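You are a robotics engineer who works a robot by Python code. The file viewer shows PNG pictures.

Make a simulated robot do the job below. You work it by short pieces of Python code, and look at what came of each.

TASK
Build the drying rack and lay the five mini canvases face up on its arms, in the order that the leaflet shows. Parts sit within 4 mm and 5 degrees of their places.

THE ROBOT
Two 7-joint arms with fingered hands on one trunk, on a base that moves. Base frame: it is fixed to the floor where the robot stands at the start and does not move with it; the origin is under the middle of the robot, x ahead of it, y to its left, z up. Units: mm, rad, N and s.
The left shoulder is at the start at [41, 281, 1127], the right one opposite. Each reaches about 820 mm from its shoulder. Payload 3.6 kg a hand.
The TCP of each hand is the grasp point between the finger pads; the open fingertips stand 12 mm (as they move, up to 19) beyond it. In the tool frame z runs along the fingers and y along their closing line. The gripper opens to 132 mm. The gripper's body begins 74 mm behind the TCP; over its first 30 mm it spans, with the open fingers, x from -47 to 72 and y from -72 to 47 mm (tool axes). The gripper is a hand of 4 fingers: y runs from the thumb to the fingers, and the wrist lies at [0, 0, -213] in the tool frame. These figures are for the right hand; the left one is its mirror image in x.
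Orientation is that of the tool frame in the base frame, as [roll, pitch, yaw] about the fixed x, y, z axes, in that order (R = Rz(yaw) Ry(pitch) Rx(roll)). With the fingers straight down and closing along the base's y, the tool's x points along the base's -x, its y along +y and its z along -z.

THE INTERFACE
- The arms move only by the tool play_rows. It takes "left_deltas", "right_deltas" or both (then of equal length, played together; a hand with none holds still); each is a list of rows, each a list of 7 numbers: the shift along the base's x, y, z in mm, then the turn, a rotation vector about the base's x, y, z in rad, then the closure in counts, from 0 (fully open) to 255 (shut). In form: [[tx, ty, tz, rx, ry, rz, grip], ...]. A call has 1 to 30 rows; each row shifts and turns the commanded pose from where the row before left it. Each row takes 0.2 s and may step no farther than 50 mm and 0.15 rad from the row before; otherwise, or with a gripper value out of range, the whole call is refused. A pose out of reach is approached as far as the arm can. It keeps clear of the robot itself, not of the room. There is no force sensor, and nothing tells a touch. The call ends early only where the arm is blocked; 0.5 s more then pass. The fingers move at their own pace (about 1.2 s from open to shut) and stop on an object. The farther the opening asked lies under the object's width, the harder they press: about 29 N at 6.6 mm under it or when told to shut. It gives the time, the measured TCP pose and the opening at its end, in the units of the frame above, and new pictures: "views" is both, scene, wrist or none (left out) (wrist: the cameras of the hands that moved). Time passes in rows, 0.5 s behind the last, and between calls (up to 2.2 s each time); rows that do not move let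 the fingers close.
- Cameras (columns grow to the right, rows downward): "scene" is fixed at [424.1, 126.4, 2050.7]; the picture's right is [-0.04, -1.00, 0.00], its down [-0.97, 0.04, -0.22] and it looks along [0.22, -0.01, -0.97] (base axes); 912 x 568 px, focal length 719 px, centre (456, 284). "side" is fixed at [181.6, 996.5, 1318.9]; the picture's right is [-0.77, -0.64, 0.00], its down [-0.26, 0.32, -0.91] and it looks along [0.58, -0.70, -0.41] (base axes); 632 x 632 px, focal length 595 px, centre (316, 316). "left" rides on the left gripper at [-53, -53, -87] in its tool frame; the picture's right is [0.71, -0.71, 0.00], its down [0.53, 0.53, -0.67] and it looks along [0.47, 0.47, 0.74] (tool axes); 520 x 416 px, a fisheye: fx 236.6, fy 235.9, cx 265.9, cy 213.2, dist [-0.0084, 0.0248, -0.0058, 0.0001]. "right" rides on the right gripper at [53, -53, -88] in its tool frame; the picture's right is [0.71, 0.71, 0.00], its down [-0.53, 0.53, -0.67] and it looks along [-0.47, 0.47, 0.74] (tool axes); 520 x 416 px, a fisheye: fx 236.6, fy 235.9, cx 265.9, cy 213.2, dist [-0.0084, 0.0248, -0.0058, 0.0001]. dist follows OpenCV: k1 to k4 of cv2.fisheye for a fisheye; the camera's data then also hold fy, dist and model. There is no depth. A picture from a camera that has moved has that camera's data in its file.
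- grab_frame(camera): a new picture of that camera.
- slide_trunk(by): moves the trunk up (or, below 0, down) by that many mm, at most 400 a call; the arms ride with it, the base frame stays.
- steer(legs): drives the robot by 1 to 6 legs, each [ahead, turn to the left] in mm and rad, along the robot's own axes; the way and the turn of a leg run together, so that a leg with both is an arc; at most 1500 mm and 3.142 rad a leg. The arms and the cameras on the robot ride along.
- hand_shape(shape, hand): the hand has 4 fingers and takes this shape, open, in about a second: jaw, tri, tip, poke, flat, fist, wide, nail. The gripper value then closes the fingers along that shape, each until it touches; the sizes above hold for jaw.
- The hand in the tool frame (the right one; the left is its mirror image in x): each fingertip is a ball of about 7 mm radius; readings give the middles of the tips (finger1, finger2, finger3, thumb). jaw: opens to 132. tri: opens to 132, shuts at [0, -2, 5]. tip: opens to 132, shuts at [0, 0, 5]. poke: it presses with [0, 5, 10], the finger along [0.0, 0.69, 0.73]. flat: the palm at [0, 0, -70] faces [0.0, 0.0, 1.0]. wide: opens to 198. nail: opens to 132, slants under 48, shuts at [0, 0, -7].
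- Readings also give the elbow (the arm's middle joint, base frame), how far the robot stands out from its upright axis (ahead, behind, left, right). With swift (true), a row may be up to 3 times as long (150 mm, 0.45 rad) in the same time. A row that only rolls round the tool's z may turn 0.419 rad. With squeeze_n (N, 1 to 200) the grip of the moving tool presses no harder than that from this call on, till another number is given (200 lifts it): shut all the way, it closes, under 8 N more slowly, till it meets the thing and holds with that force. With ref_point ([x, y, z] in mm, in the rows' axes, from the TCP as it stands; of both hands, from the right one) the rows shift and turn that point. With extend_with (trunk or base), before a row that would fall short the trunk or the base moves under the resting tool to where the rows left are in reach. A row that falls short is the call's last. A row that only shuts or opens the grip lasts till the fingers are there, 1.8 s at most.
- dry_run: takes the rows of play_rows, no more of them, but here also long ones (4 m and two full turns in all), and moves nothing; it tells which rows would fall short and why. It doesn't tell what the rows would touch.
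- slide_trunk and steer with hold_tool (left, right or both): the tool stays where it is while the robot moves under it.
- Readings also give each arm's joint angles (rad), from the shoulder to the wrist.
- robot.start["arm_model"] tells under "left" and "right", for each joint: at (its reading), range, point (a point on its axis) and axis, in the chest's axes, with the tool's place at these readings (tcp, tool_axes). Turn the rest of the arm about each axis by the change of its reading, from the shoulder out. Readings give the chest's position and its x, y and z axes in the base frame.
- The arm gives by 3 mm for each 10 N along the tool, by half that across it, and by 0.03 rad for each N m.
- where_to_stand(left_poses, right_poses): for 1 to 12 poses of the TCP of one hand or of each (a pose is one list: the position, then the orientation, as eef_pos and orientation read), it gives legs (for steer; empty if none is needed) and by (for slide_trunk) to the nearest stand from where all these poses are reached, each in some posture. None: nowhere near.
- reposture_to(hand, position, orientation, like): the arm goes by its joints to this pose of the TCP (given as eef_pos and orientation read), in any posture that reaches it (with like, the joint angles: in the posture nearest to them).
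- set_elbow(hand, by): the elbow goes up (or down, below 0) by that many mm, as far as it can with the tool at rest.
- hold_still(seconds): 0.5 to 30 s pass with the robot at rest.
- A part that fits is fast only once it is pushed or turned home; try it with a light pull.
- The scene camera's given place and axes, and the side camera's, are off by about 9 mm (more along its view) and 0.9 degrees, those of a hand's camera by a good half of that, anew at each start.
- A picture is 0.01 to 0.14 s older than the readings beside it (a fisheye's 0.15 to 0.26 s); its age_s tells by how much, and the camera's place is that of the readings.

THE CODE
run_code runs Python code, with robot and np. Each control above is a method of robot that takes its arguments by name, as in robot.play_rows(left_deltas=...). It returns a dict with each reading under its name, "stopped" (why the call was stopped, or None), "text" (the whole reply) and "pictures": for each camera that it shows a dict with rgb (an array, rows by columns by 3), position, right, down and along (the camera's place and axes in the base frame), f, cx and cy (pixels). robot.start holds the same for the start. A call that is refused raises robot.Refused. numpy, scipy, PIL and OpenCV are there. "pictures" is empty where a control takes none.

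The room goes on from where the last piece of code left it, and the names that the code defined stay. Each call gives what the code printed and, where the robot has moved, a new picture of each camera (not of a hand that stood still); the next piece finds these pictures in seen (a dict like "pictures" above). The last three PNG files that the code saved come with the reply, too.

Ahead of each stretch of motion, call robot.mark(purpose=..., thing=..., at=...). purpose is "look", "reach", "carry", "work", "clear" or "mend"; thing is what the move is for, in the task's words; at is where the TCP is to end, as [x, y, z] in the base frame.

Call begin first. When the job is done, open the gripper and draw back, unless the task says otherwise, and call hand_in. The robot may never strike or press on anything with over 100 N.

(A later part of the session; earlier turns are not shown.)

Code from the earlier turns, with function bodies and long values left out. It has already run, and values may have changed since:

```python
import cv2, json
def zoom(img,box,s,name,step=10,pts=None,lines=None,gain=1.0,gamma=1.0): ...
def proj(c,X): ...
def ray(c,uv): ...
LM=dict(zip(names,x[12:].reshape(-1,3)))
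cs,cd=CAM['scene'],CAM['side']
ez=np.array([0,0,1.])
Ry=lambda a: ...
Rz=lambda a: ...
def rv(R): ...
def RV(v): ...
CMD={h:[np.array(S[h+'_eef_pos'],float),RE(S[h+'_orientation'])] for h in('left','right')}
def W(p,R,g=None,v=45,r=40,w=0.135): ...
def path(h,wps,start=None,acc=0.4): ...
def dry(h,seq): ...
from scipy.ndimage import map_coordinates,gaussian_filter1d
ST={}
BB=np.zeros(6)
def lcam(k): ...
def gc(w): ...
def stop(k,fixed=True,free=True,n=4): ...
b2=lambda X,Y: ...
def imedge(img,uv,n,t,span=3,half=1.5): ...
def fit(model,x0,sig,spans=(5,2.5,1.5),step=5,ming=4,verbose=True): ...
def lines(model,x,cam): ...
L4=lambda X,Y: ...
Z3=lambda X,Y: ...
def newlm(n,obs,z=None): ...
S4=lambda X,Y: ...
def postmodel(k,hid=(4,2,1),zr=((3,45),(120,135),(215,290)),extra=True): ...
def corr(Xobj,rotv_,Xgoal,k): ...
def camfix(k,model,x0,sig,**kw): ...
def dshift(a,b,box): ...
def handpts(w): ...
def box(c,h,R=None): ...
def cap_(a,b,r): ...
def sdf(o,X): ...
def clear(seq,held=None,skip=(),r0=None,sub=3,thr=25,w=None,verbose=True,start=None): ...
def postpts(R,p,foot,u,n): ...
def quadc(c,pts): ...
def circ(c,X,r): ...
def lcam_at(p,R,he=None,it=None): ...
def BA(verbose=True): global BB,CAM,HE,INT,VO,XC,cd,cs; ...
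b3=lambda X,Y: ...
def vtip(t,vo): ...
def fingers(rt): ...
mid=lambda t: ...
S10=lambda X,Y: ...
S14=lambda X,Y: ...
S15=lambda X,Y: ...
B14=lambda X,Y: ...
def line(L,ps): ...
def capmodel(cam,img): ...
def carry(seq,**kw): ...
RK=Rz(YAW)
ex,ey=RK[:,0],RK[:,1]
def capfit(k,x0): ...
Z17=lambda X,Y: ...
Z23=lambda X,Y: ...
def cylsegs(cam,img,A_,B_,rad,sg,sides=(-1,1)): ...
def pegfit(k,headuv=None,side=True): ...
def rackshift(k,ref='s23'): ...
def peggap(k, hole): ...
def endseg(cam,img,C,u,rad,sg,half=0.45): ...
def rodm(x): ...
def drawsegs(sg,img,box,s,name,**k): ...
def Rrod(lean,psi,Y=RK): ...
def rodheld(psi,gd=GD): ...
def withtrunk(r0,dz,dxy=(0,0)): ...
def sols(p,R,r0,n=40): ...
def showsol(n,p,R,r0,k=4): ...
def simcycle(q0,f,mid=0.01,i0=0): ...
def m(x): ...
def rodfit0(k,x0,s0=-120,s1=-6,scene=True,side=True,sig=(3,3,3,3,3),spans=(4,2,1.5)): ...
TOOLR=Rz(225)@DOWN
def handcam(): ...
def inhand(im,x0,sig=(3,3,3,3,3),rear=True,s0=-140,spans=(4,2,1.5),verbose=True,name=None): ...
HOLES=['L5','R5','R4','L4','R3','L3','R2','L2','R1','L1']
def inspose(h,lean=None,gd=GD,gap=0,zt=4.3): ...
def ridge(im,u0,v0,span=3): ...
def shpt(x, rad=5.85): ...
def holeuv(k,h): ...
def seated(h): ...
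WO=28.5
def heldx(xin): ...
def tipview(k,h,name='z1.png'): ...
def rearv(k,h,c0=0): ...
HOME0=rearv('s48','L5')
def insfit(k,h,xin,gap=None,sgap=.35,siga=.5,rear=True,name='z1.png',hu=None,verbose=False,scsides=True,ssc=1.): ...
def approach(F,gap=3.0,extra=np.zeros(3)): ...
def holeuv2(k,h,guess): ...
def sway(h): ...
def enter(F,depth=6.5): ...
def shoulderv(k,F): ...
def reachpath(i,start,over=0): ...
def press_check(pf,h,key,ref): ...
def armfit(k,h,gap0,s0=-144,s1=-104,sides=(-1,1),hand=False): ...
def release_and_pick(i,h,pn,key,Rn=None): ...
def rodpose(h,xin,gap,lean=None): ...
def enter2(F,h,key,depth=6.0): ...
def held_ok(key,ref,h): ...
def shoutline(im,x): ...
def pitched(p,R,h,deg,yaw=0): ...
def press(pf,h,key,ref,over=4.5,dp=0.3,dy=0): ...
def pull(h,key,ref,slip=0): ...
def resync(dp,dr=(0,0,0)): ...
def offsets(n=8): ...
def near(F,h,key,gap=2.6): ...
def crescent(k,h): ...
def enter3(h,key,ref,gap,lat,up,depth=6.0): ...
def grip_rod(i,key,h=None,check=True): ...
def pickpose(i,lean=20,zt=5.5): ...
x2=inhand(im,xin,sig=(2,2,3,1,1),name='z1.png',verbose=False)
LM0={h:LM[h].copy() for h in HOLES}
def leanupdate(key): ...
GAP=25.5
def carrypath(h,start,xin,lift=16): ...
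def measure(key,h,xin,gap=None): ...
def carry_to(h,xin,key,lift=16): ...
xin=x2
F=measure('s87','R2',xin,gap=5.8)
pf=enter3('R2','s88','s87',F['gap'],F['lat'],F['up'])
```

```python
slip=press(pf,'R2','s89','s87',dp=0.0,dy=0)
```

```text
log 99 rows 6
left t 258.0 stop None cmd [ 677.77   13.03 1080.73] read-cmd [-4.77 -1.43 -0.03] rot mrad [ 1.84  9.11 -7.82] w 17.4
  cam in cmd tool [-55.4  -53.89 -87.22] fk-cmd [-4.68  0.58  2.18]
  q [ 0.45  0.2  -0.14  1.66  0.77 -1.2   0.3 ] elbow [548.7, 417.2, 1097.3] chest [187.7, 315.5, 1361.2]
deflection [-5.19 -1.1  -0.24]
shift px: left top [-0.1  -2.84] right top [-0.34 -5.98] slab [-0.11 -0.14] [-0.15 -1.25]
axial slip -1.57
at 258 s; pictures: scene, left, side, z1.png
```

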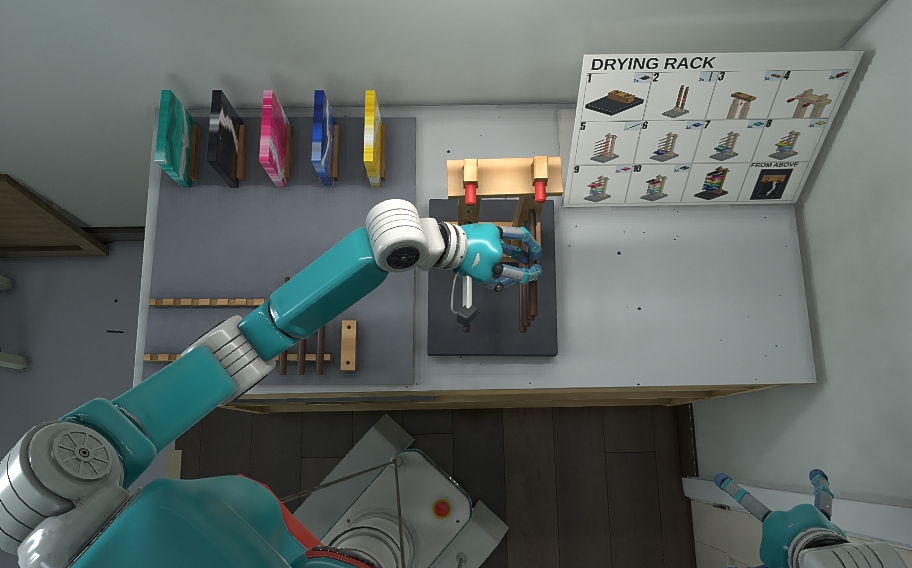

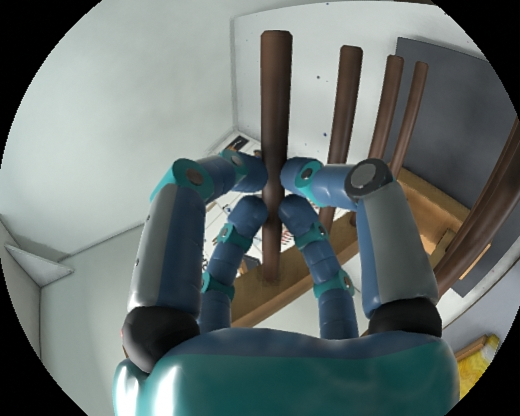

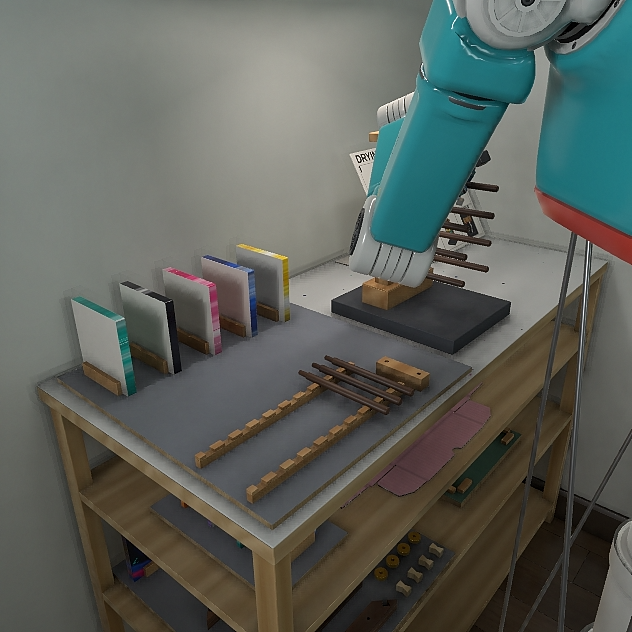

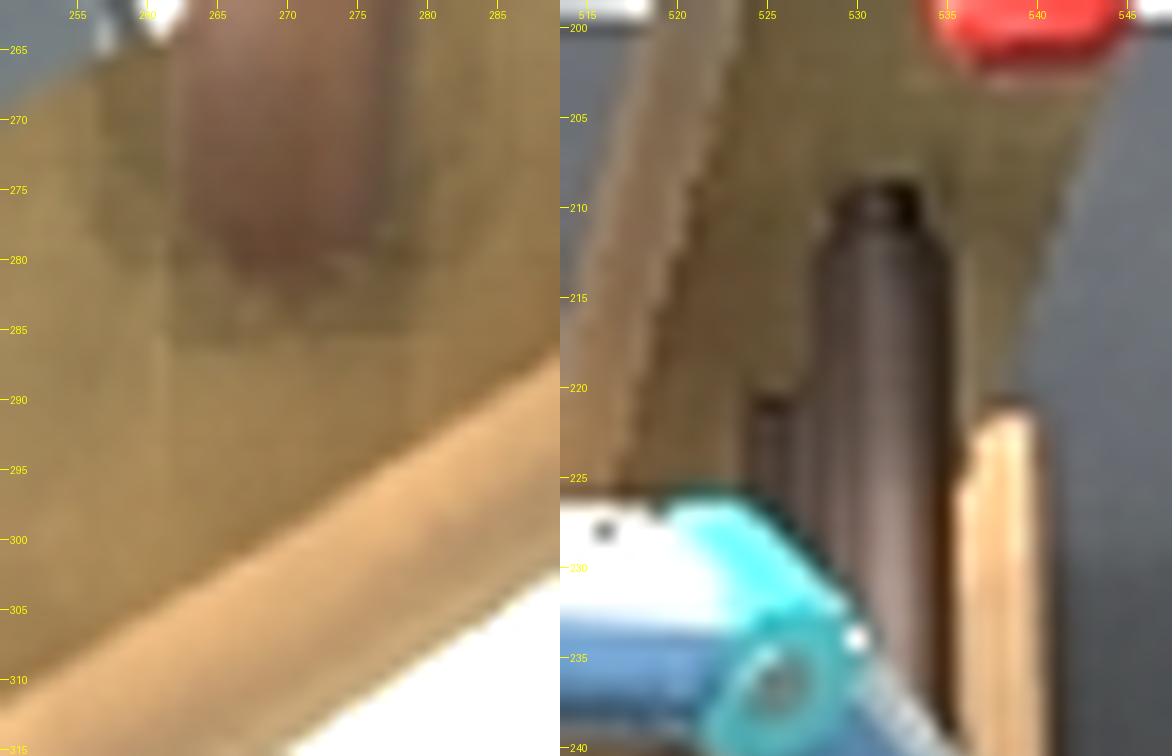

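```python
print('held',armfit('s89','R2',4,sides=(1,)))
for k in ['s87','s89']:
  for h in ['R3','R4','R5']:
    try: print(k,h,armfit(k,h,0,sides=(-1,)))
    except Exception as e: print(e)
x=inhand(ST['s89']['img'],F['x'][:5],sig=(2,.5,1,.5,1),verbose=False);print(x)
x=inhand(ST['s88']['img'],F['x'][:5],sig=(2,.5,1,.5,1),verbose=False);print(x)
```

```text
held [-0.01  0.73]
s87 R3 [-0.16 -0.48]
s87 R4 [-1.63 -0.25]
s87 R5 [ 0.28 -0.87]
s89 R3 [-0.38  1.34]
s89 R4 [-2.02  1.63]
s89 R5 [-0.24  1.13]
[75.49 -0.25  8.45 -0.45  1.49]
[76.96 -0.28  7.55 -0.76  1.6 ]
at 258 s; pictures: none, as the robot has not moved
```

```python
from PIL import Image
def crop(im,box,s,name=None,gain=1.0):
    a=np.clip(im[box[1]:box[3],box[0]:box[2]].astype(float)*gain,0,255).astype(np.uint8)
    return cv2.resize(a,None,fx=s,fy=s,interpolation=cv2.INTER_CUBIC)
zoom(ST['s89']['sc'],(505,195,555,340),7,'z1.png')
zoom(ST['s89']['sd'],(430,140,520,290),7,'z2.png')
for k in ['s87','s88','s89']:
    x=inhand(ST[k]['img'],F['x'][:5],sig=(2,.5,1,.5,1),verbose=False)
    for nm,p,R in(('cmd',ST[k]['pc']+BB[:3],ST[k]['Rc']),('read',ST[k]['pr'],ST[k]['Rr'])):
        Rh=R@TOOLR.T;u=Rh@Rz(x[3])@Ry(x[4])@np.array([1.,0,0]);G=p+Rh@np.array([0,x[1],-x[2]])
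        print(k,nm,'G-hole',((G-LM['R2'])@RK).round(2),'yaw,pitch',np.degrees([u@ey,-u@ez]).round(2))
```

```text
s87 cmd G-hole [-102.51   -0.16    0.79] yaw,pitch [-0.54  0.8 ]
s87 read G-hole [-101.27   -1.26    0.2 ] yaw,pitch [-0.43  1.11]
s88 cmd G-hole [-88.53   0.69   1.53] yaw,pitch [-1.5   1.16]
s88 read G-hole [-87.29   1.68   0.48] yaw,pitch [-1.39  1.47]
s89 cmd G-hole [-71.11  -0.03   0.98] yaw,pitch [-1.24  1.35]
s89 read G-hole [-76.4   -1.11   0.73] yaw,pitch [-1.68  1.88]
at 258 s; pictures: z1.png, z2.png
```

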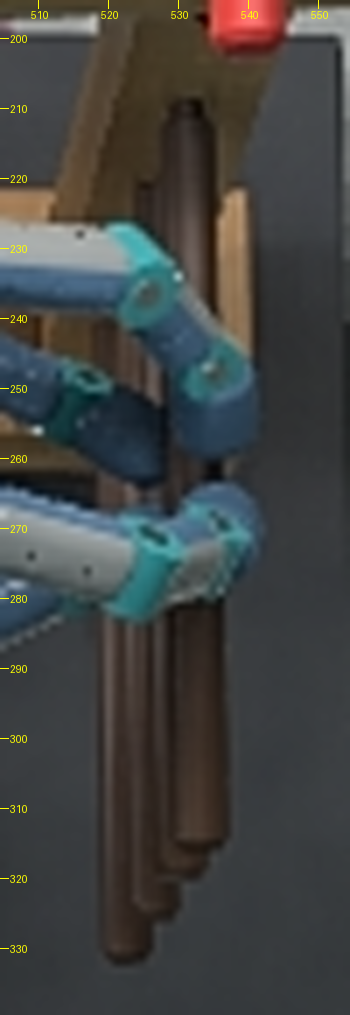

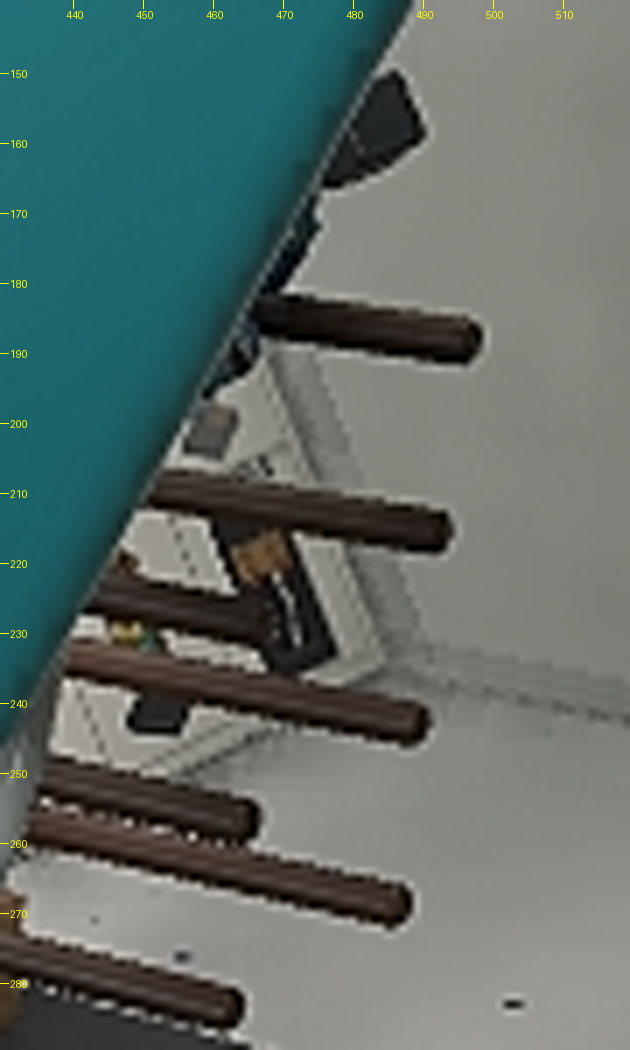

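```python
print(list(ST)[-14:])
for k in ['s83','s84','s85','s86','s87']:
    if k in ST:
        try: print(k,'R3 right edge',armfit(k,'R3',0,sides=(1,)),'both',armfit(k,'R3',0),'left',armfit(k,'R3',0,sides=(-1,)))
        except Exception as e: print(k,e)
for k,g in [('s87',23.8),('s88',12.3),('s89',4)]:
    print(k,'R2 right',armfit(k,'R2',g,sides=(1,)), 'left',armfit(k,'R2',g,sides=(-1,)))
# side camera: centre line v of each arm at the same distance from its rear end
def sidev(k,h,gap,s=-135):
    X=LM[h]+(s-gap)*ex;uv=proj(cd,X);a=ST[k]['sd'].astype(float).mean(2)
    vs=np.arange(uv[1]-7,uv[1]+7,.1);sl=proj(cd,X-ex)-uv;sl=sl[1]/sl[0]
    pr=np.mean([map_coordinates(a,[vs+sl*du,np.full_like(vs,uv[0]+du)],order=1) for du in range(-3,4)],0)
    d=np.gradient(gaussian_filter1d(pr,3));i0=np.argmin(d);i1=np.argmax(d)
    return round((vs[i0]+vs[i1])/2-uv[1],2)
for k,g in [('s87',23.8),('s88',12.3),('s89',4)]:
    print(k,[sidev(k,h,g if h=='R2' else 0) for h in ['R2','R3','R4','R5']])
print(proj(cd,LM['R2']-135*ex+[0,0,1])-proj(cd,LM['R2']-135*ex),proj(cd,LM['R2']-135*ex+ey)-proj(cd,LM['R2']-135*ex))
```

```text
['s76', 's77', 's78', 's79', 's80', 's81', 's82', 's83', 's84', 's85', 's86', 's87', 's88', 's89']
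s83 R3 right edge [ 0.44 -0.67] both [ 0.69 -0.75] left [ 0.93 -0.81]
s84 'sc'
s85 R3 right edge [ 0.44 -0.65] both [ 0.68 -0.72] left [ 0.92 -0.79]
s86 'sc'
s87 R3 right edge [-1.86  0.03] both [-2.13  0.11] left [-0.16 -0.48]
s87 R2 right [0.19 0.35] left [0.64 0.25]
s88 R2 right [-0.44  0.61] left [0.2  0.46]
s89 R2 right [-0.01  0.73] left [-0.23  0.79]
s87 [np.float64(-0.7), np.float64(0.75), np.float64(1.15), np.float64(0.95)]
s88 [np.float64(-0.75), np.float64(-0.7), np.float64(-0.25), np.float64(-0.3)]
s89 [np.float64(-1.05), np.float64(-1.65), np.float64(-1.2), np.float64(-1.25)]
[ 0.06 -0.57] [-0.27  0.1 ]
at 258 s; pictures: none, as the robot has not moved
```

```python
for k in list(ST)[-32:]:
    s=ST[k]
    try: print(k,s['pc'].round(1),'defl',((s['pr']-s['pc']-BB[:3])@RK).round(1),'rot',(rv(s['Rr']@s['Rc'].T)*1e3).round(1),'cmd pitch/yaw',np.degrees([-(s['Rc']@TOOLR.T)[:,0]@ez,(s['Rc']@TOOLR.T)[:,0]@ey]).round(2))
    except Exception as e: print(k,e)
```

```text
s58 [671.8  11.2 978.2] defl [1.1 0.2 0. ] rot [-0.5  3.1 -2.6] cmd pitch/yaw [ 0.15 -0.32]
s59 [683.2  10.7 978.2] defl [-6.2 -0.3 -0.3] rot [ -1.8   9.2 -10.8] cmd pitch/yaw [ 0.15 -0.32]
s60 [684.6  12.7 980. ] defl [-4.8  0.1  1.2] rot [ 0.4  6.6 -8.4] cmd pitch/yaw [ 1.55 -1.92]
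s61 [675.   13.1 979. ] defl [ 1.2 -0.1 -0.6] rot [-0.4  3.2 -3.8] cmd pitch/yaw [ 0.75 -1.92]
s62 [672.   13.2 979. ] defl [ 1.7  0.  -1.9] rot [ 0.9  0.5 -3.8] cmd pitch/yaw [ 0.75 -1.92]
s63 [632.4 531.  851.7] defl [-0.   0.8 -0.3] rot [-1.1 -1.3 -3.6] cmd pitch/yaw [0.   0.33]
s64 [632.4 531.  851.7] defl [ 0.1  0.8 -0.3] rot [-1.1 -1.3 -3.6] cmd pitch/yaw [0.   0.33]
s65 [643.2 100.6 978.5] defl [ 0.3 -0.8  0.7] rot [-3.   0.1 -3.4] cmd pitch/yaw [ 1.11 -0.31]
s66 [664.9 101.2 977.7] defl [ 0.5  0.4 -0.2] rot [-3.   0.1 -3.4] cmd pitch/yaw [ 1.11 -0.31]
s67 [681.9 100.6 978.1] defl [-3.  -0.6 -0.1] rot [-4.3  2.2 -5.2] cmd pitch/yaw [ 1.41 -0.31]
s68 [673.  100.9 976.5] defl [1.6 0.3 1.1] rot [-1.6  3.8  1.1] cmd pitch/yaw [ 0.21 -0.31]
s69 [631.4 500.1 851.7] defl [ 0.9 -0.2  1. ] rot [-2.2  4.4 -2.3] cmd pitch/yaw [0.   0.33]
s70 [ 641.2   12.6 1029.6] defl [1.7 0.3 1.5] rot [-2.9  3.4 -1.6] cmd pitch/yaw [ 0.65 -0.13]
s71 [ 662.2   12.1 1029.1] defl [-1.7 -1.2  1.6] rot [-1.2  5.4 -4.4] cmd pitch/yaw [ 0.65 -0.13]
s72 [ 655.1   11.4 1029.9] defl [1.6 0.9 0.8] rot [-2.7  4.6  0.8] cmd pitch/yaw [ 0.65 -0.13]
s73 [ 662.    10.7 1030.4] defl [1.2 0.3 1.2] rot [-0.3  3.6 -1.4] cmd pitch/yaw [ 0.65 -0.13]
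s74 [ 679.5   10.7 1030.4] defl [-2.5  1.   2. ] rot [-0.3  3.6 -3.7] cmd pitch/yaw [ 0.65 -0.63]
s75 [ 669.2   11.1 1028.8] defl [2.3 0.7 1.9] rot [ 2.5  3.  -4.8] cmd pitch/yaw [-0.55 -0.63]
s76 [630.4 468.6 850.2] defl [2.2 1.6 1.9] rot [-3.2 -1.8 -6.1] cmd pitch/yaw [0.   0.33]
s77 [ 645.5  101.  1028.3] defl [-1.2 -1.7  0.6] rot [-3.2  6.7  4. ] cmd pitch/yaw [-0.34 -0.1 ]
s78 [ 659.   101.5 1027.9] defl [-0.1 -0.7  0.3] rot [-1.7  1.9  2.7] cmd pitch/yaw [-0.61 -0.7 ]
s79 [ 658.9  100.6 1027.5] defl [ 0.8 -0.5 -0.9] rot [-1.6  4.4 -0.5] cmd pitch/yaw [-0.09 -1.43]
s80 [ 668.9  100.7 1027.7] defl [ 0.   0.3 -0.5] rot [ 0.2  0.8 -2.5] cmd pitch/yaw [-0.09 -1.43]
s81 [ 686.1  100.1 1027.9] defl [-3.5 -1.1 -0.2] rot [ 1.3  5.8 -3. ] cmd pitch/yaw [ 0.11 -1.43]
s82 [ 675.9  100.5 1026.4] defl [ 0.6 -0.1  0.6] rot [ 0.8  7.1 -0. ] cmd pitch/yaw [-1.09 -1.43]
s83 [629.4 438.2 851.8] defl [-1.4 -0.2 -0.5] rot [-1.7 -0.5  6.4] cmd pitch/yaw [0.   0.33]
s84 [629.4 438.2 851.8] defl [-1.4 -0.1 -0.5] rot [-1.7 -0.5  6.4] cmd pitch/yaw [0.   0.33]
s85 [629.5 438.8 853.5] defl [-1.3 -0.6  0.3] rot [-1.7 -0.5  6.4] cmd pitch/yaw [0.   0.33]
s86 [629.5 438.8 859.5] defl [-0.9  0.5 -1. ] rot [-1.7 -0.5  6.4] cmd pitch/yaw [0.   0.33]
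s87 [ 646.3   13.  1079.8] defl [ 1.2 -1.1 -0.6] rot [1.1 5.3 2. ] cmd pitch/yaw [0.87 0.25]
s88 [ 660.4   13.7 1080.7] defl [ 1.3  1.  -1. ] rot [1.1 5.3 2. ] cmd pitch/yaw [0.87 0.25]
s89 [ 677.8   13.  1080.7] defl [-5.2 -1.1 -0.2] rot [ 1.8  9.1 -7.8] cmd pitch/yaw [0.87 0.25]
at 258 s; pictures: none, as the robot has not moved
```

```python
p0,R0=CMD['left'][0].copy(),CMD['left'][1].copy()
robot.mark(purpose='work',thing='arm (dark rod)',at=list(map(float,p0+2.5*ex)))
seq=[(*pitched(p0+s*ex,R0,'R2',a,b),255) for s,a,b in [(-1.0,0.5,0.5),(0.5,0.9,0.9),(2.0,0.9,0.9),(2.0,0.9,0.9)]]
carry(seq);c,im=stop('s90',free=False,n=8)
print('deflection',(ST['s90']['pr']-ST['s90']['pc']-BB[:3])@RK);rackshift('s90','s87');tipview('s90','R2')
x=inhand(im,F['x'][:5],sig=(2,.5,.4,.5,.3),verbose=False);print('axial slip',(x[0]-F['x'][0]).round(2),x)
print(armfit('s90','R2',0,sides=(1,)),[sidev('s90',h,0) for h in ['R2','R3','R4','R5']])
```

```text
log 100 rows 4
left t 259.3 stop None cmd [ 679.71   11.86 1081.83] read-cmd [-4.11  0.34  0.17] rot mrad [  1.78   4.02 -11.74] w 17.9
  cam in cmd tool [-53.74 -53.46 -87.68] fk-cmd [-5.78  0.07  2.22]
  q [ 0.45  0.19 -0.14  1.65  0.77 -1.2   0.31] elbow [551.3, 417.4, 1094.5] chest [187.4, 315.5, 1361.2]
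deflection [-4.59  0.7  -0.03]
shift px: left top [-0.06 -3.25] right top [-0.17 -6.1 ] slab [-0.12 -0.15] [-0.06 -1.15]
axial slip -1.96 [75.1  -0.25  8.95 -0.16  1.12]
[1.16 1.57] [np.float64(-2.55), np.float64(-1.8), np.float64(-1.35), np.float64(-1.4)]
at 259 s; pictures: scene, side, z1.png
```

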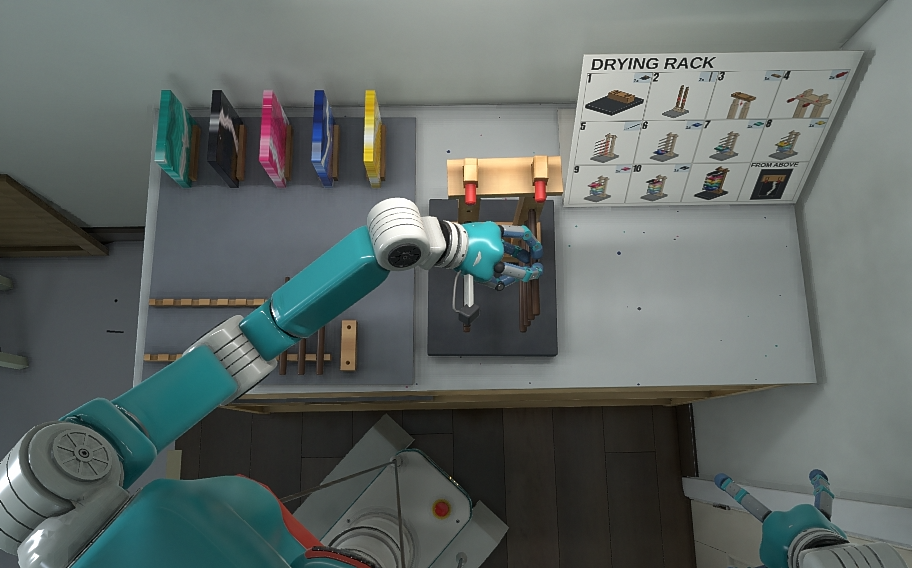

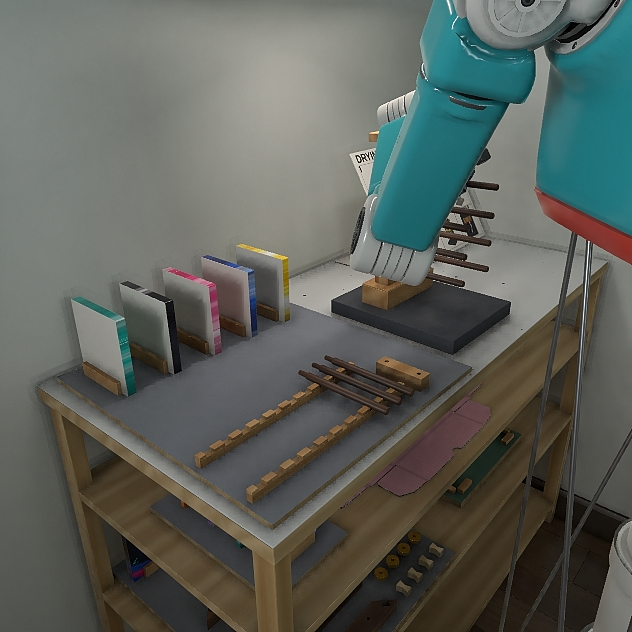

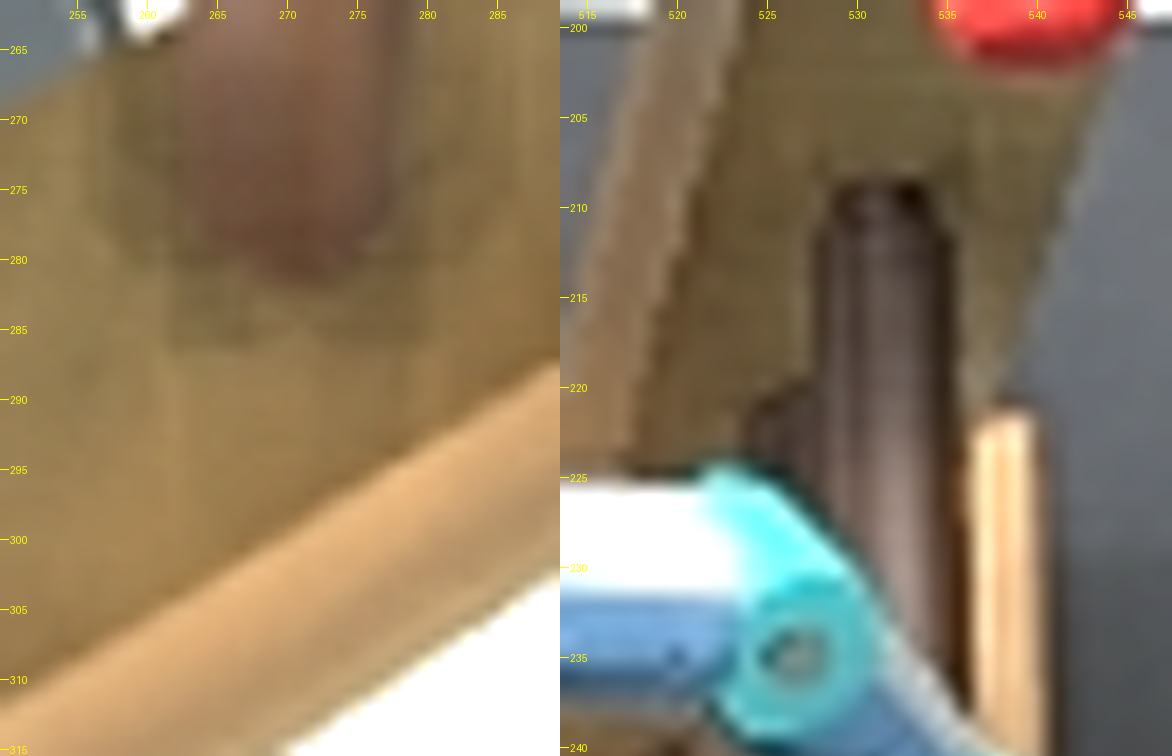

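```python
ims=[]
for k,h in [('s59','R4'),('s60','R4'),('s74','R3'),('s89','R2'),('s90','R2')]:
    uv=proj(cs,LM0[h]);u,v=int(uv[0]),int(uv[1])
    ims.append(np.array(zoom(ST[k]['sc'],(u-9,v-12,u+9,v+12),14,None,step=5,gain=1.6)))
    d=dshift(ST['s44']['sc'],ST[k]['sc'],(525,152,566,172))
    LMs=LM[h].copy();LM[h]=LM0[h]-ex*d[1]*1.25*(LM0[h][2]-862)/331
    print(k,h,'post top',d,'rear end beyond home',rearv(k,h,0)-HOME0);LM[h]=LMs
Image.fromarray(np.hstack(ims)).save('z1.png')
ims=[np.array(zoom(ST[k]['img'],(255,265,285,295),8,None,step=5,gain=1.3)) for k in ['s59','s60','s74','s89','s90']]
Image.fromarray(np.hstack(ims)).save('z2.png')
```

```text
s59 R4 post top [-0.04 -4.39] rear end beyond home 7.25
s60 R4 post top [-0.31 -4.26] rear end beyond home 0.42
s74 R3 post top [-0.13 -4.63] rear end beyond home 8.16
s89 R2 post top [-0.34 -4.84] rear end beyond home 8.83
s90 R2 post top [-0.3  -5.25] rear end beyond home 8.53
at 259 s; pictures: z1.png, z2.png
```

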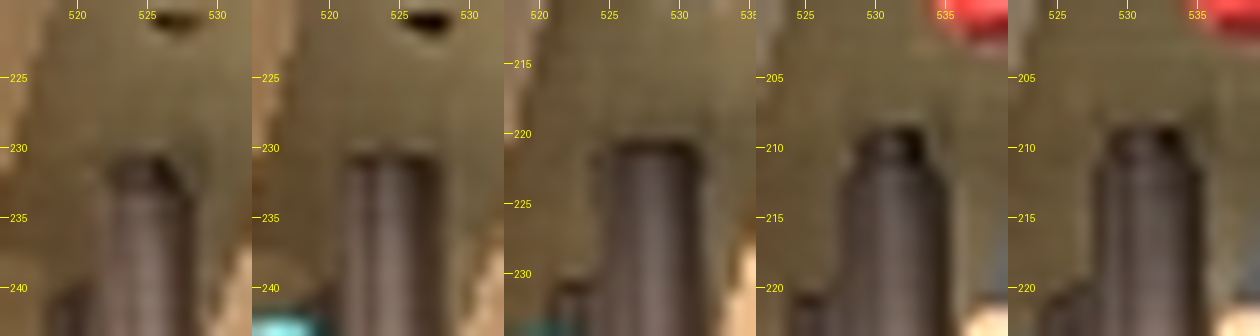

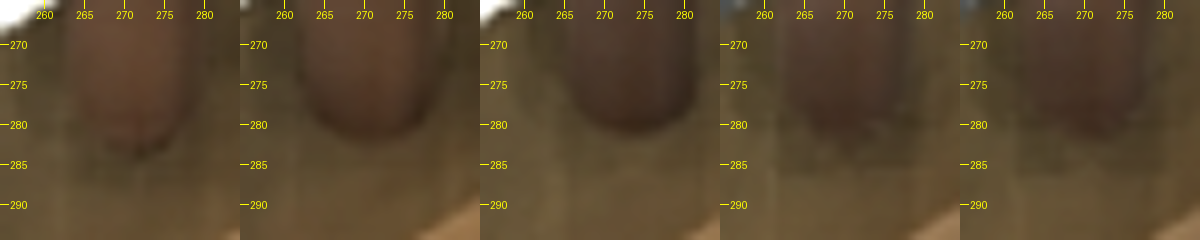

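```python
p0,R0=CMD['left'][0].copy(),CMD['left'][1].copy()
robot.mark(purpose='work',thing='arm (dark rod)',at=list(map(float,p0+4*ex)))
seq=[(*pitched(p0+s*ex,R0,'R2',a,b),255) for s,a,b in [(1.5,-0.4,-0.45),(3.0,-0.4,-0.45),(4.0,-0.4,-0.45),(4.0,-0.4,-0.45)]]
carry(seq);c,im=stop('s91',free=False,n=8)
print('deflection',(ST['s91']['pr']-ST['s91']['pc']-BB[:3])@RK);rackshift('s91','s87');tipview('s91','R2')
x=inhand(im,F['x'][:5],sig=(3,.5,.4,.5,.3),verbose=False);print('axial slip',(x[0]-F['x'][0]).round(2),x)
print(armfit('s91','R2',0,sides=(1,)),[sidev('s91',h,0) for h in ['R2','R3','R4','R5']])
```

```text
log 101 rows 4
left t 260.6 stop None cmd [ 683.73   12.23 1081.37] read-cmd [-4.93 -0.43 -0.17] rot mrad [ 5.    9.13 -6.06] w 17.9
  cam in cmd tool [-56.22 -54.9  -88.42] fk-cmd [-6.38  0.11  2.81]
  q [ 0.46  0.2  -0.13  1.64  0.78 -1.2   0.3 ] elbow [553.0, 420.4, 1100.8] chest [187.2, 315.5, 1361.2]
deflection [-5.39 -0.1  -0.37]
shift px: left top [ 0.03 -2.61] right top [-0.22 -5.72] slab [-0.13 -0.14] [-0.09 -0.12]
axial slip -1.85 [75.21 -0.38  5.91 -0.74 -2.63]
[0.75 1.09] [np.float64(-1.7), np.float64(-1.55), np.float64(-1.05), np.float64(-1.15)]
at 261 s; pictures: scene, left, side, z1.png
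```

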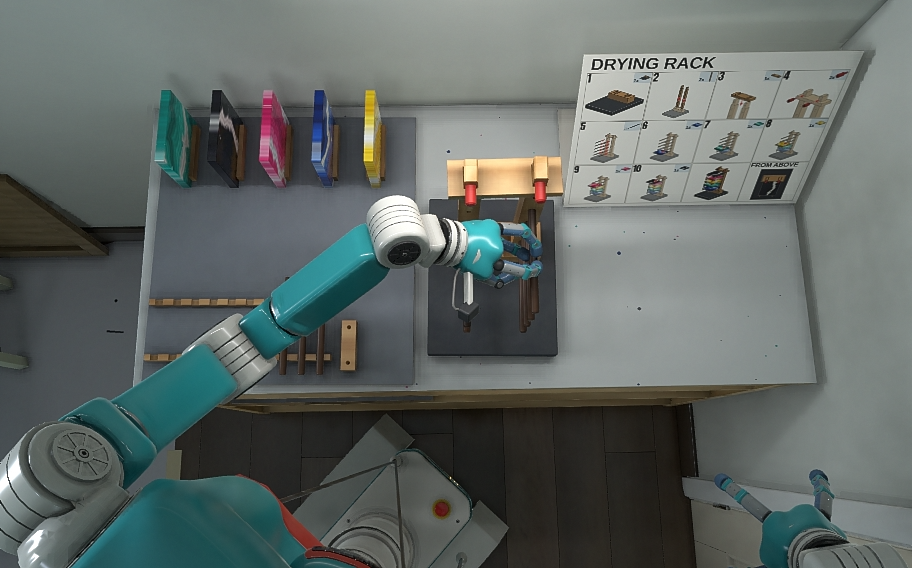

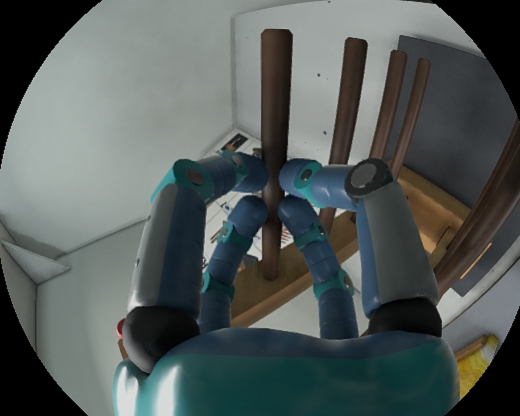

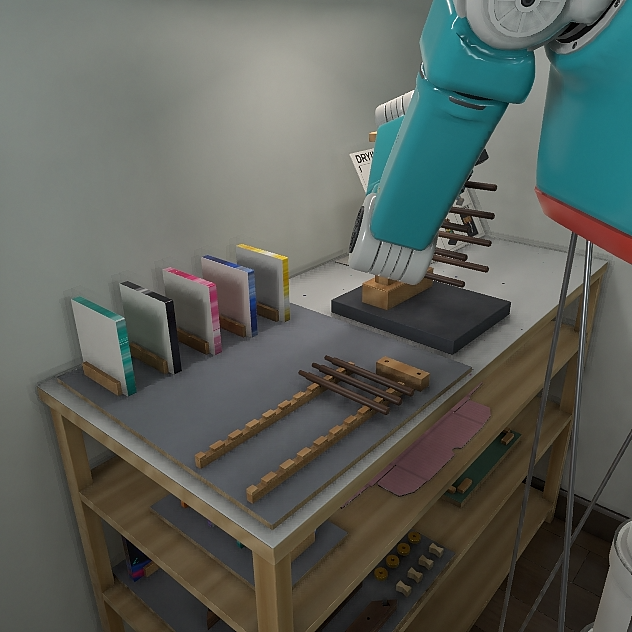

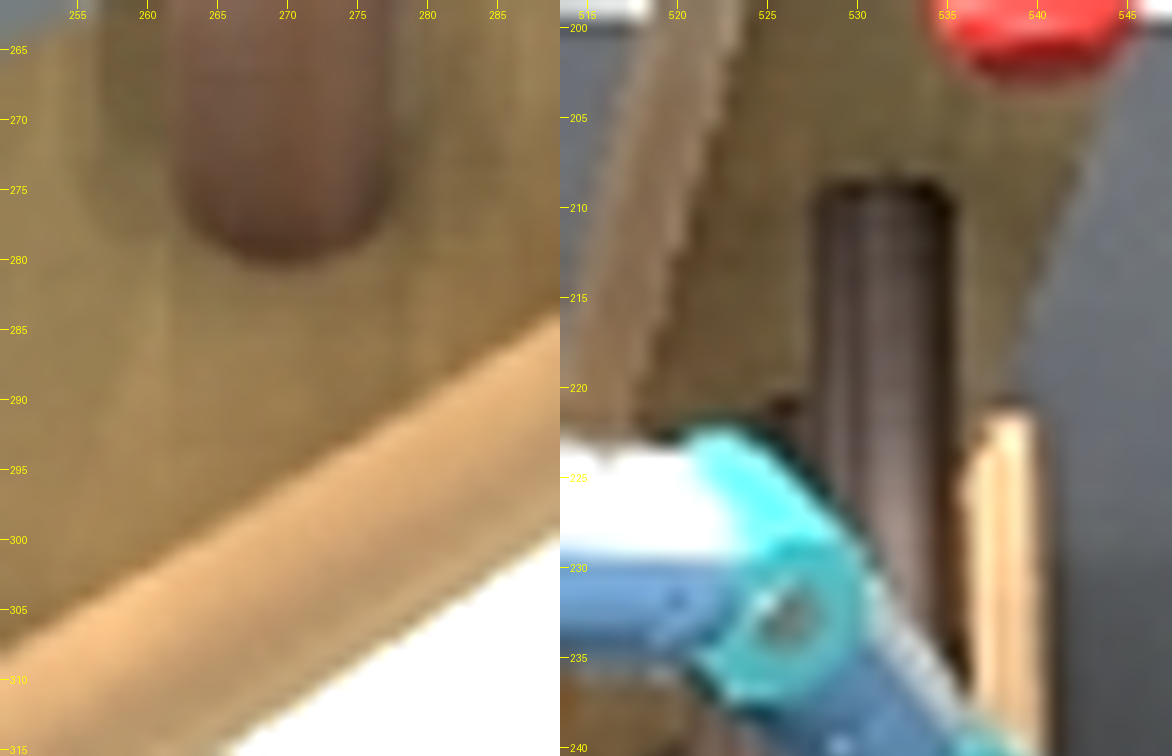

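```python
press.base=pitched(pf+18*ex,ST['s88']['Rc'],'R2',0.5-0.8,0.45)
pn,Rn=pull('R2','s92','s87',slip=-1.2)
print(held_ok('s92','s87','R2'))
```

```text
log 102 rows 6
left t 262.3 stop None cmd [ 666.92   12.82 1079.74] read-cmd [ 3.48 -1.02 -0.64] rot mrad [4.9  4.6  3.51] w 17.9
  cam in cmd tool [-52.62 -50.21 -86.92] fk-cmd [3.62 0.43 1.78]
  q [ 0.43  0.19 -0.16  1.69  0.72 -1.2   0.33] elbow [543.7, 423.1, 1095.1] chest [191.2, 314.7, 1360.9]
deflection [ 3.04 -0.37 -0.85]
shift px: left top [0.24 1.15] right top [0.35 3.01] slab [-0.02 -0.15] [-0.06  2.82]
post top forward px [0.35 3.01] pull deflection 3.0
True
at 262 s; pictures: scene, left, side, z1.png
```

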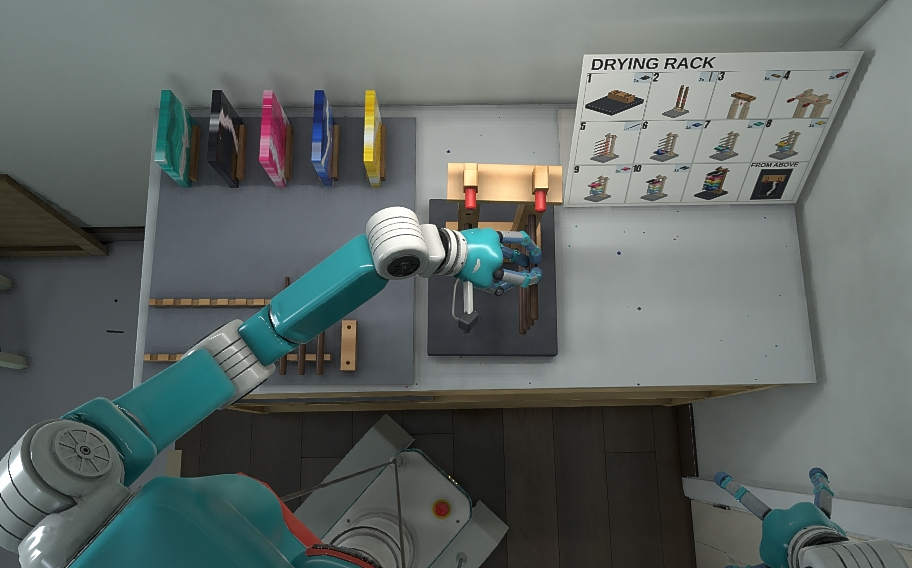

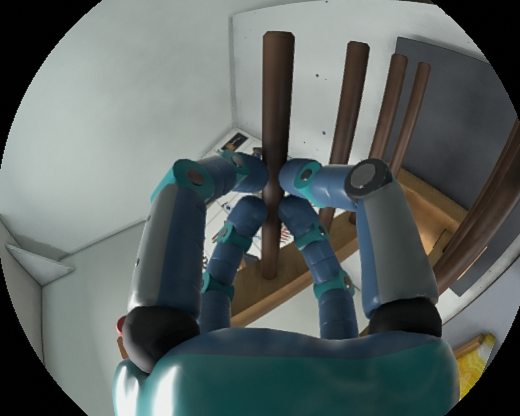

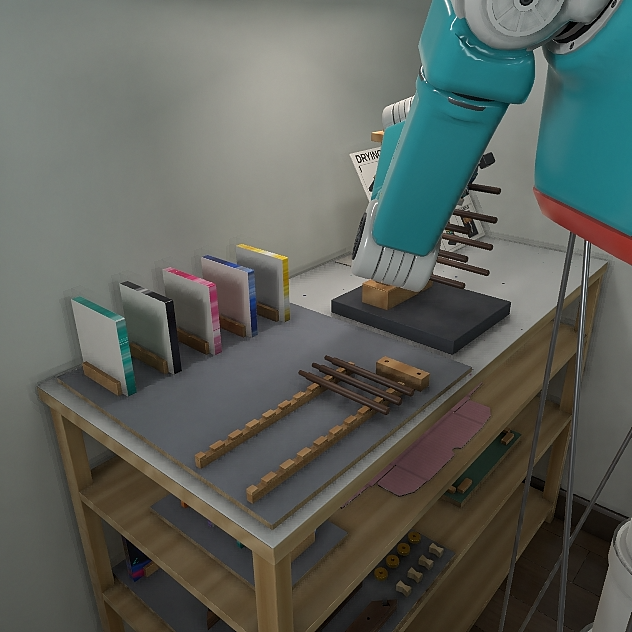

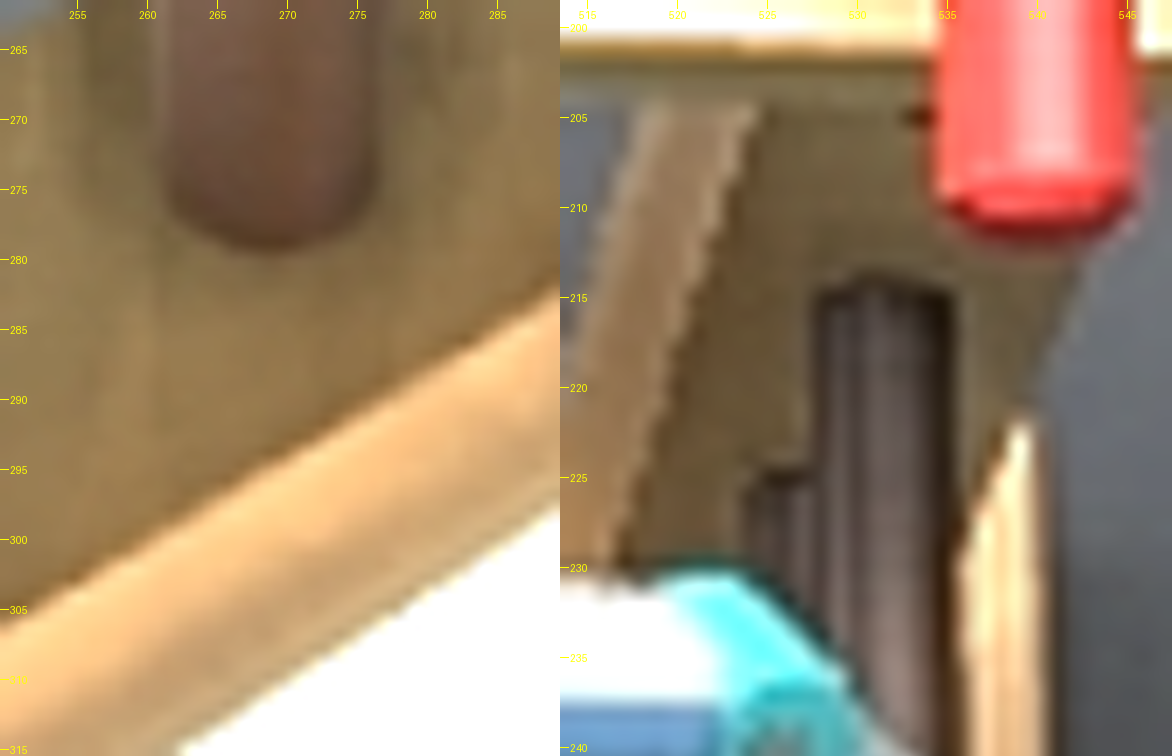

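```python
seated('R2')
s=reachpath(7,(pn,Rn,gc(WO)))
f=clear(s,start=(pn,Rn,gc(WO)),skip=('rod7','railF','railN','table','armR2'))
for q in s: print(q[0].round(1),q[2])
```

```text
rows 15 {('arm', 'cap'): (42.5, 0), ('arm', 'postL'): (53.4, 0), ('arm', 'pegL'): (50.8, 0), ('hand', 'pegL'): (21.6, 1), ('hand', 'rod8'): (5.0, 14)} 
 margins [0.74 0.62 2.37 0.3  1.93 0.57 2.53] ikerr 0.0 qend [-0.38  0.72 -0.19  1.92  0.81 -1.08  0.14] elbow [ 474.  709. 1135.]
[ 670.3   21.7 1086.6] 199.9431818181818
[ 667.7   40.7 1099.2] 199.9431818181818
[ 664.5   80.7 1104.4] 199.9431818181818
[ 661.6  125.4 1103.7] 199.9431818181818
[ 658.   168.9 1093.8] 199.9431818181818
[ 653.9  208.  1072.7] 199.9431818181818
[ 649.6  242.8 1044.7] 199.9431818181818
[ 645.3  277.2 1016.4] 199.9431818181818
[641.  311.7 988. ] 199.9431818181818
[636.7 346.2 959.7] 199.9431818181818
[632.4 380.7 931.4] 199.9431818181818
[629.1 408.3 900.6] 199.9431818181818
[628.7 413.7 870.3] 199.9431818181818
[628.5 409.5 858. ] 199.9431818181818
[628.4 407.3 852. ] 199.9431818181818
at 262 s; pictures: none, as the robot has not moved
```

```python
xin=release_and_pick(7,'R2',pn,'s93',Rn);leanupdate('s93')
```

```text
rows 15 {('arm', 'cap'): (42.5, 0), ('arm', 'postL'): (53.4, 0), ('arm', 'pegL'): (50.8, 0), ('hand', 'pegL'): (21.6, 1), ('hand', 'rod8'): (5.0, 14)} 
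 margins [0.74 0.62 2.37 0.3  1.93 0.57 2.53] ikerr 0.0 qend [-0.38  0.72 -0.19  1.92  0.81 -1.08  0.14] elbow [ 474.  709. 1135.]
log 103 rows 2
left t 263.8 stop None cmd [ 671.57   12.64 1080.32] read-cmd [ 1.53  0.26 -0.22] rot mrad [ 6.07 -1.6   1.33] w 27.9
  q [ 0.44  0.19 -0.15  1.68  0.73 -1.2   0.32] elbow [547.9, 422.7, 1096.4] chest [190.7, 314.8, 1360.9]
log 104 rows 17
left t 267.3 stop None cmd [628.44 407.28 851.96] read-cmd [ 0.36  0.72 -0.86] rot mrad [ 4.85  5.23 -5.8 ] w 28.5
  cam in cmd tool [-51.42 -53.36 -87.59] fk-cmd [-0.06  2.02  1.66]
  q [-0.4   0.52 -0.02  1.92  0.75 -1.24 -0.04] elbow [433.5, 681.6, 1104.3] chest [189.4, 316.4, 1361.0]
before closing [74.91 -1.02  5.25  0.13 -0.2 ]
log 105 rows 4
left t 268.8 stop None cmd [628.45 407.48 852.53] read-cmd [ 0.35  0.62 -1.33] rot mrad [ 4.85  5.23 -5.8 ] w 18.7
  cam in cmd tool [-51.44 -53.33 -87.08] fk-cmd [0.03 1.76 1.07]
  q [-0.4   0.52 -0.02  1.92  0.75 -1.24 -0.04] elbow [433.5, 681.6, 1104.3] chest [189.5, 316.3, 1361.0]
in hand [74.68  0.28  4.93 -0.   -0.72]
shift px: left top [0.07 1.18] right top [0.07 1.61] slab [-0.39 -0.04] [0.35 1.7 ]
L [0.07 1.18] R [0.07 1.61]
at 269 s; pictures: scene, left, side
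```

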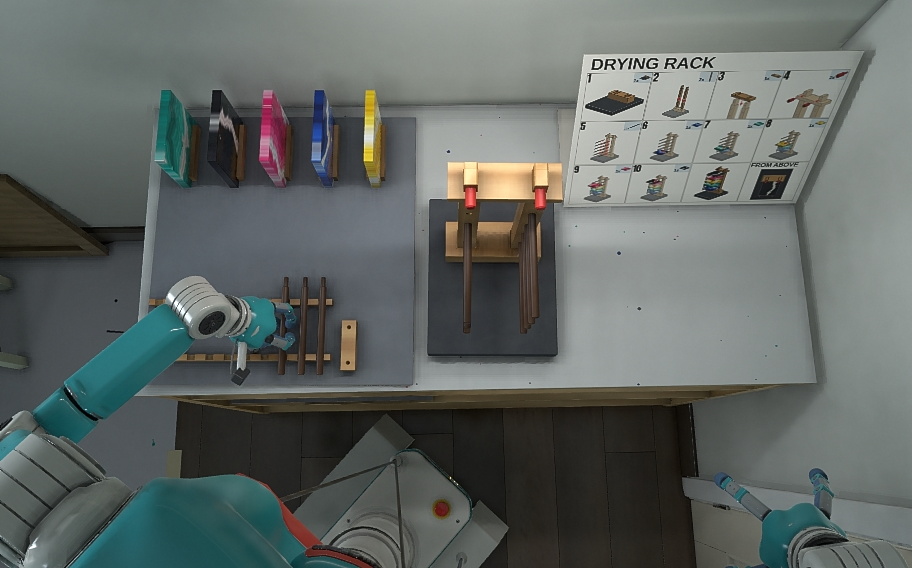

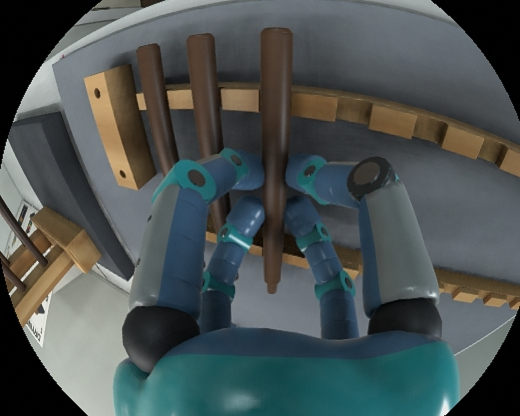

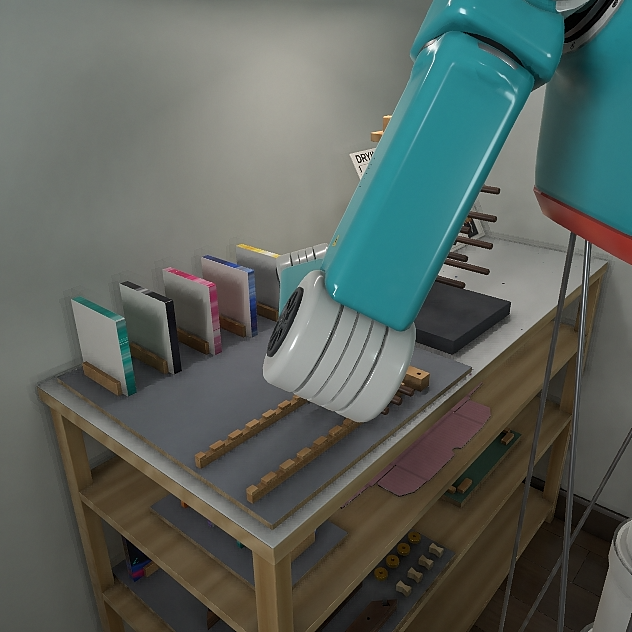

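```python
F=carry_to('L2',xin,'s94')
```

```text
rows 14 {('hand', 'rod8'): (8.8, 0), ('held', 'rod8'): (20.5, 0), ('held', 'postL'): (8.8, 13)} 
 margins [0.74 0.79 2.36 0.33 1.87 0.72 2.6 ] ikerr 0.0 qend [ 0.23  0.42 -0.2   1.96  0.89 -1.16  0.41] elbow [ 556.  520. 1090.]
log 106 rows 14
left t 271.7 stop None cmd [ 651.95  100.88 1078.99] read-cmd [ 0.55 -0.68 -1.59] rot mrad [ 2.2  -0.79 -1.19] w 18.7
  cam in cmd tool [-51.54 -51.8  -86.67] fk-cmd [0.5  0.58 1.47]
  q [ 0.21  0.29 -0.09  1.97  0.84 -1.28  0.3 ] elbow [523.3, 496.9, 1074.8] chest [189.7, 316.1, 1360.6]
hole [270.91 294.96] tip edge 293.41 (pick 293.62) in hand [74.95  0.3   4.69 -0.2  -0.32] 
 gap by arm 7.18 by rear end 6.14 used 7.18  lat -0.10 up -0.66 -> y -0.60 rod yaw,pitch [-0.47  0.55]
 scene hole at [468.3  212.81] spigot expected u 468.70 tip top v 216.98 shoulder v 229.78
at 272 s; pictures: scene, left, side, z1.png
```

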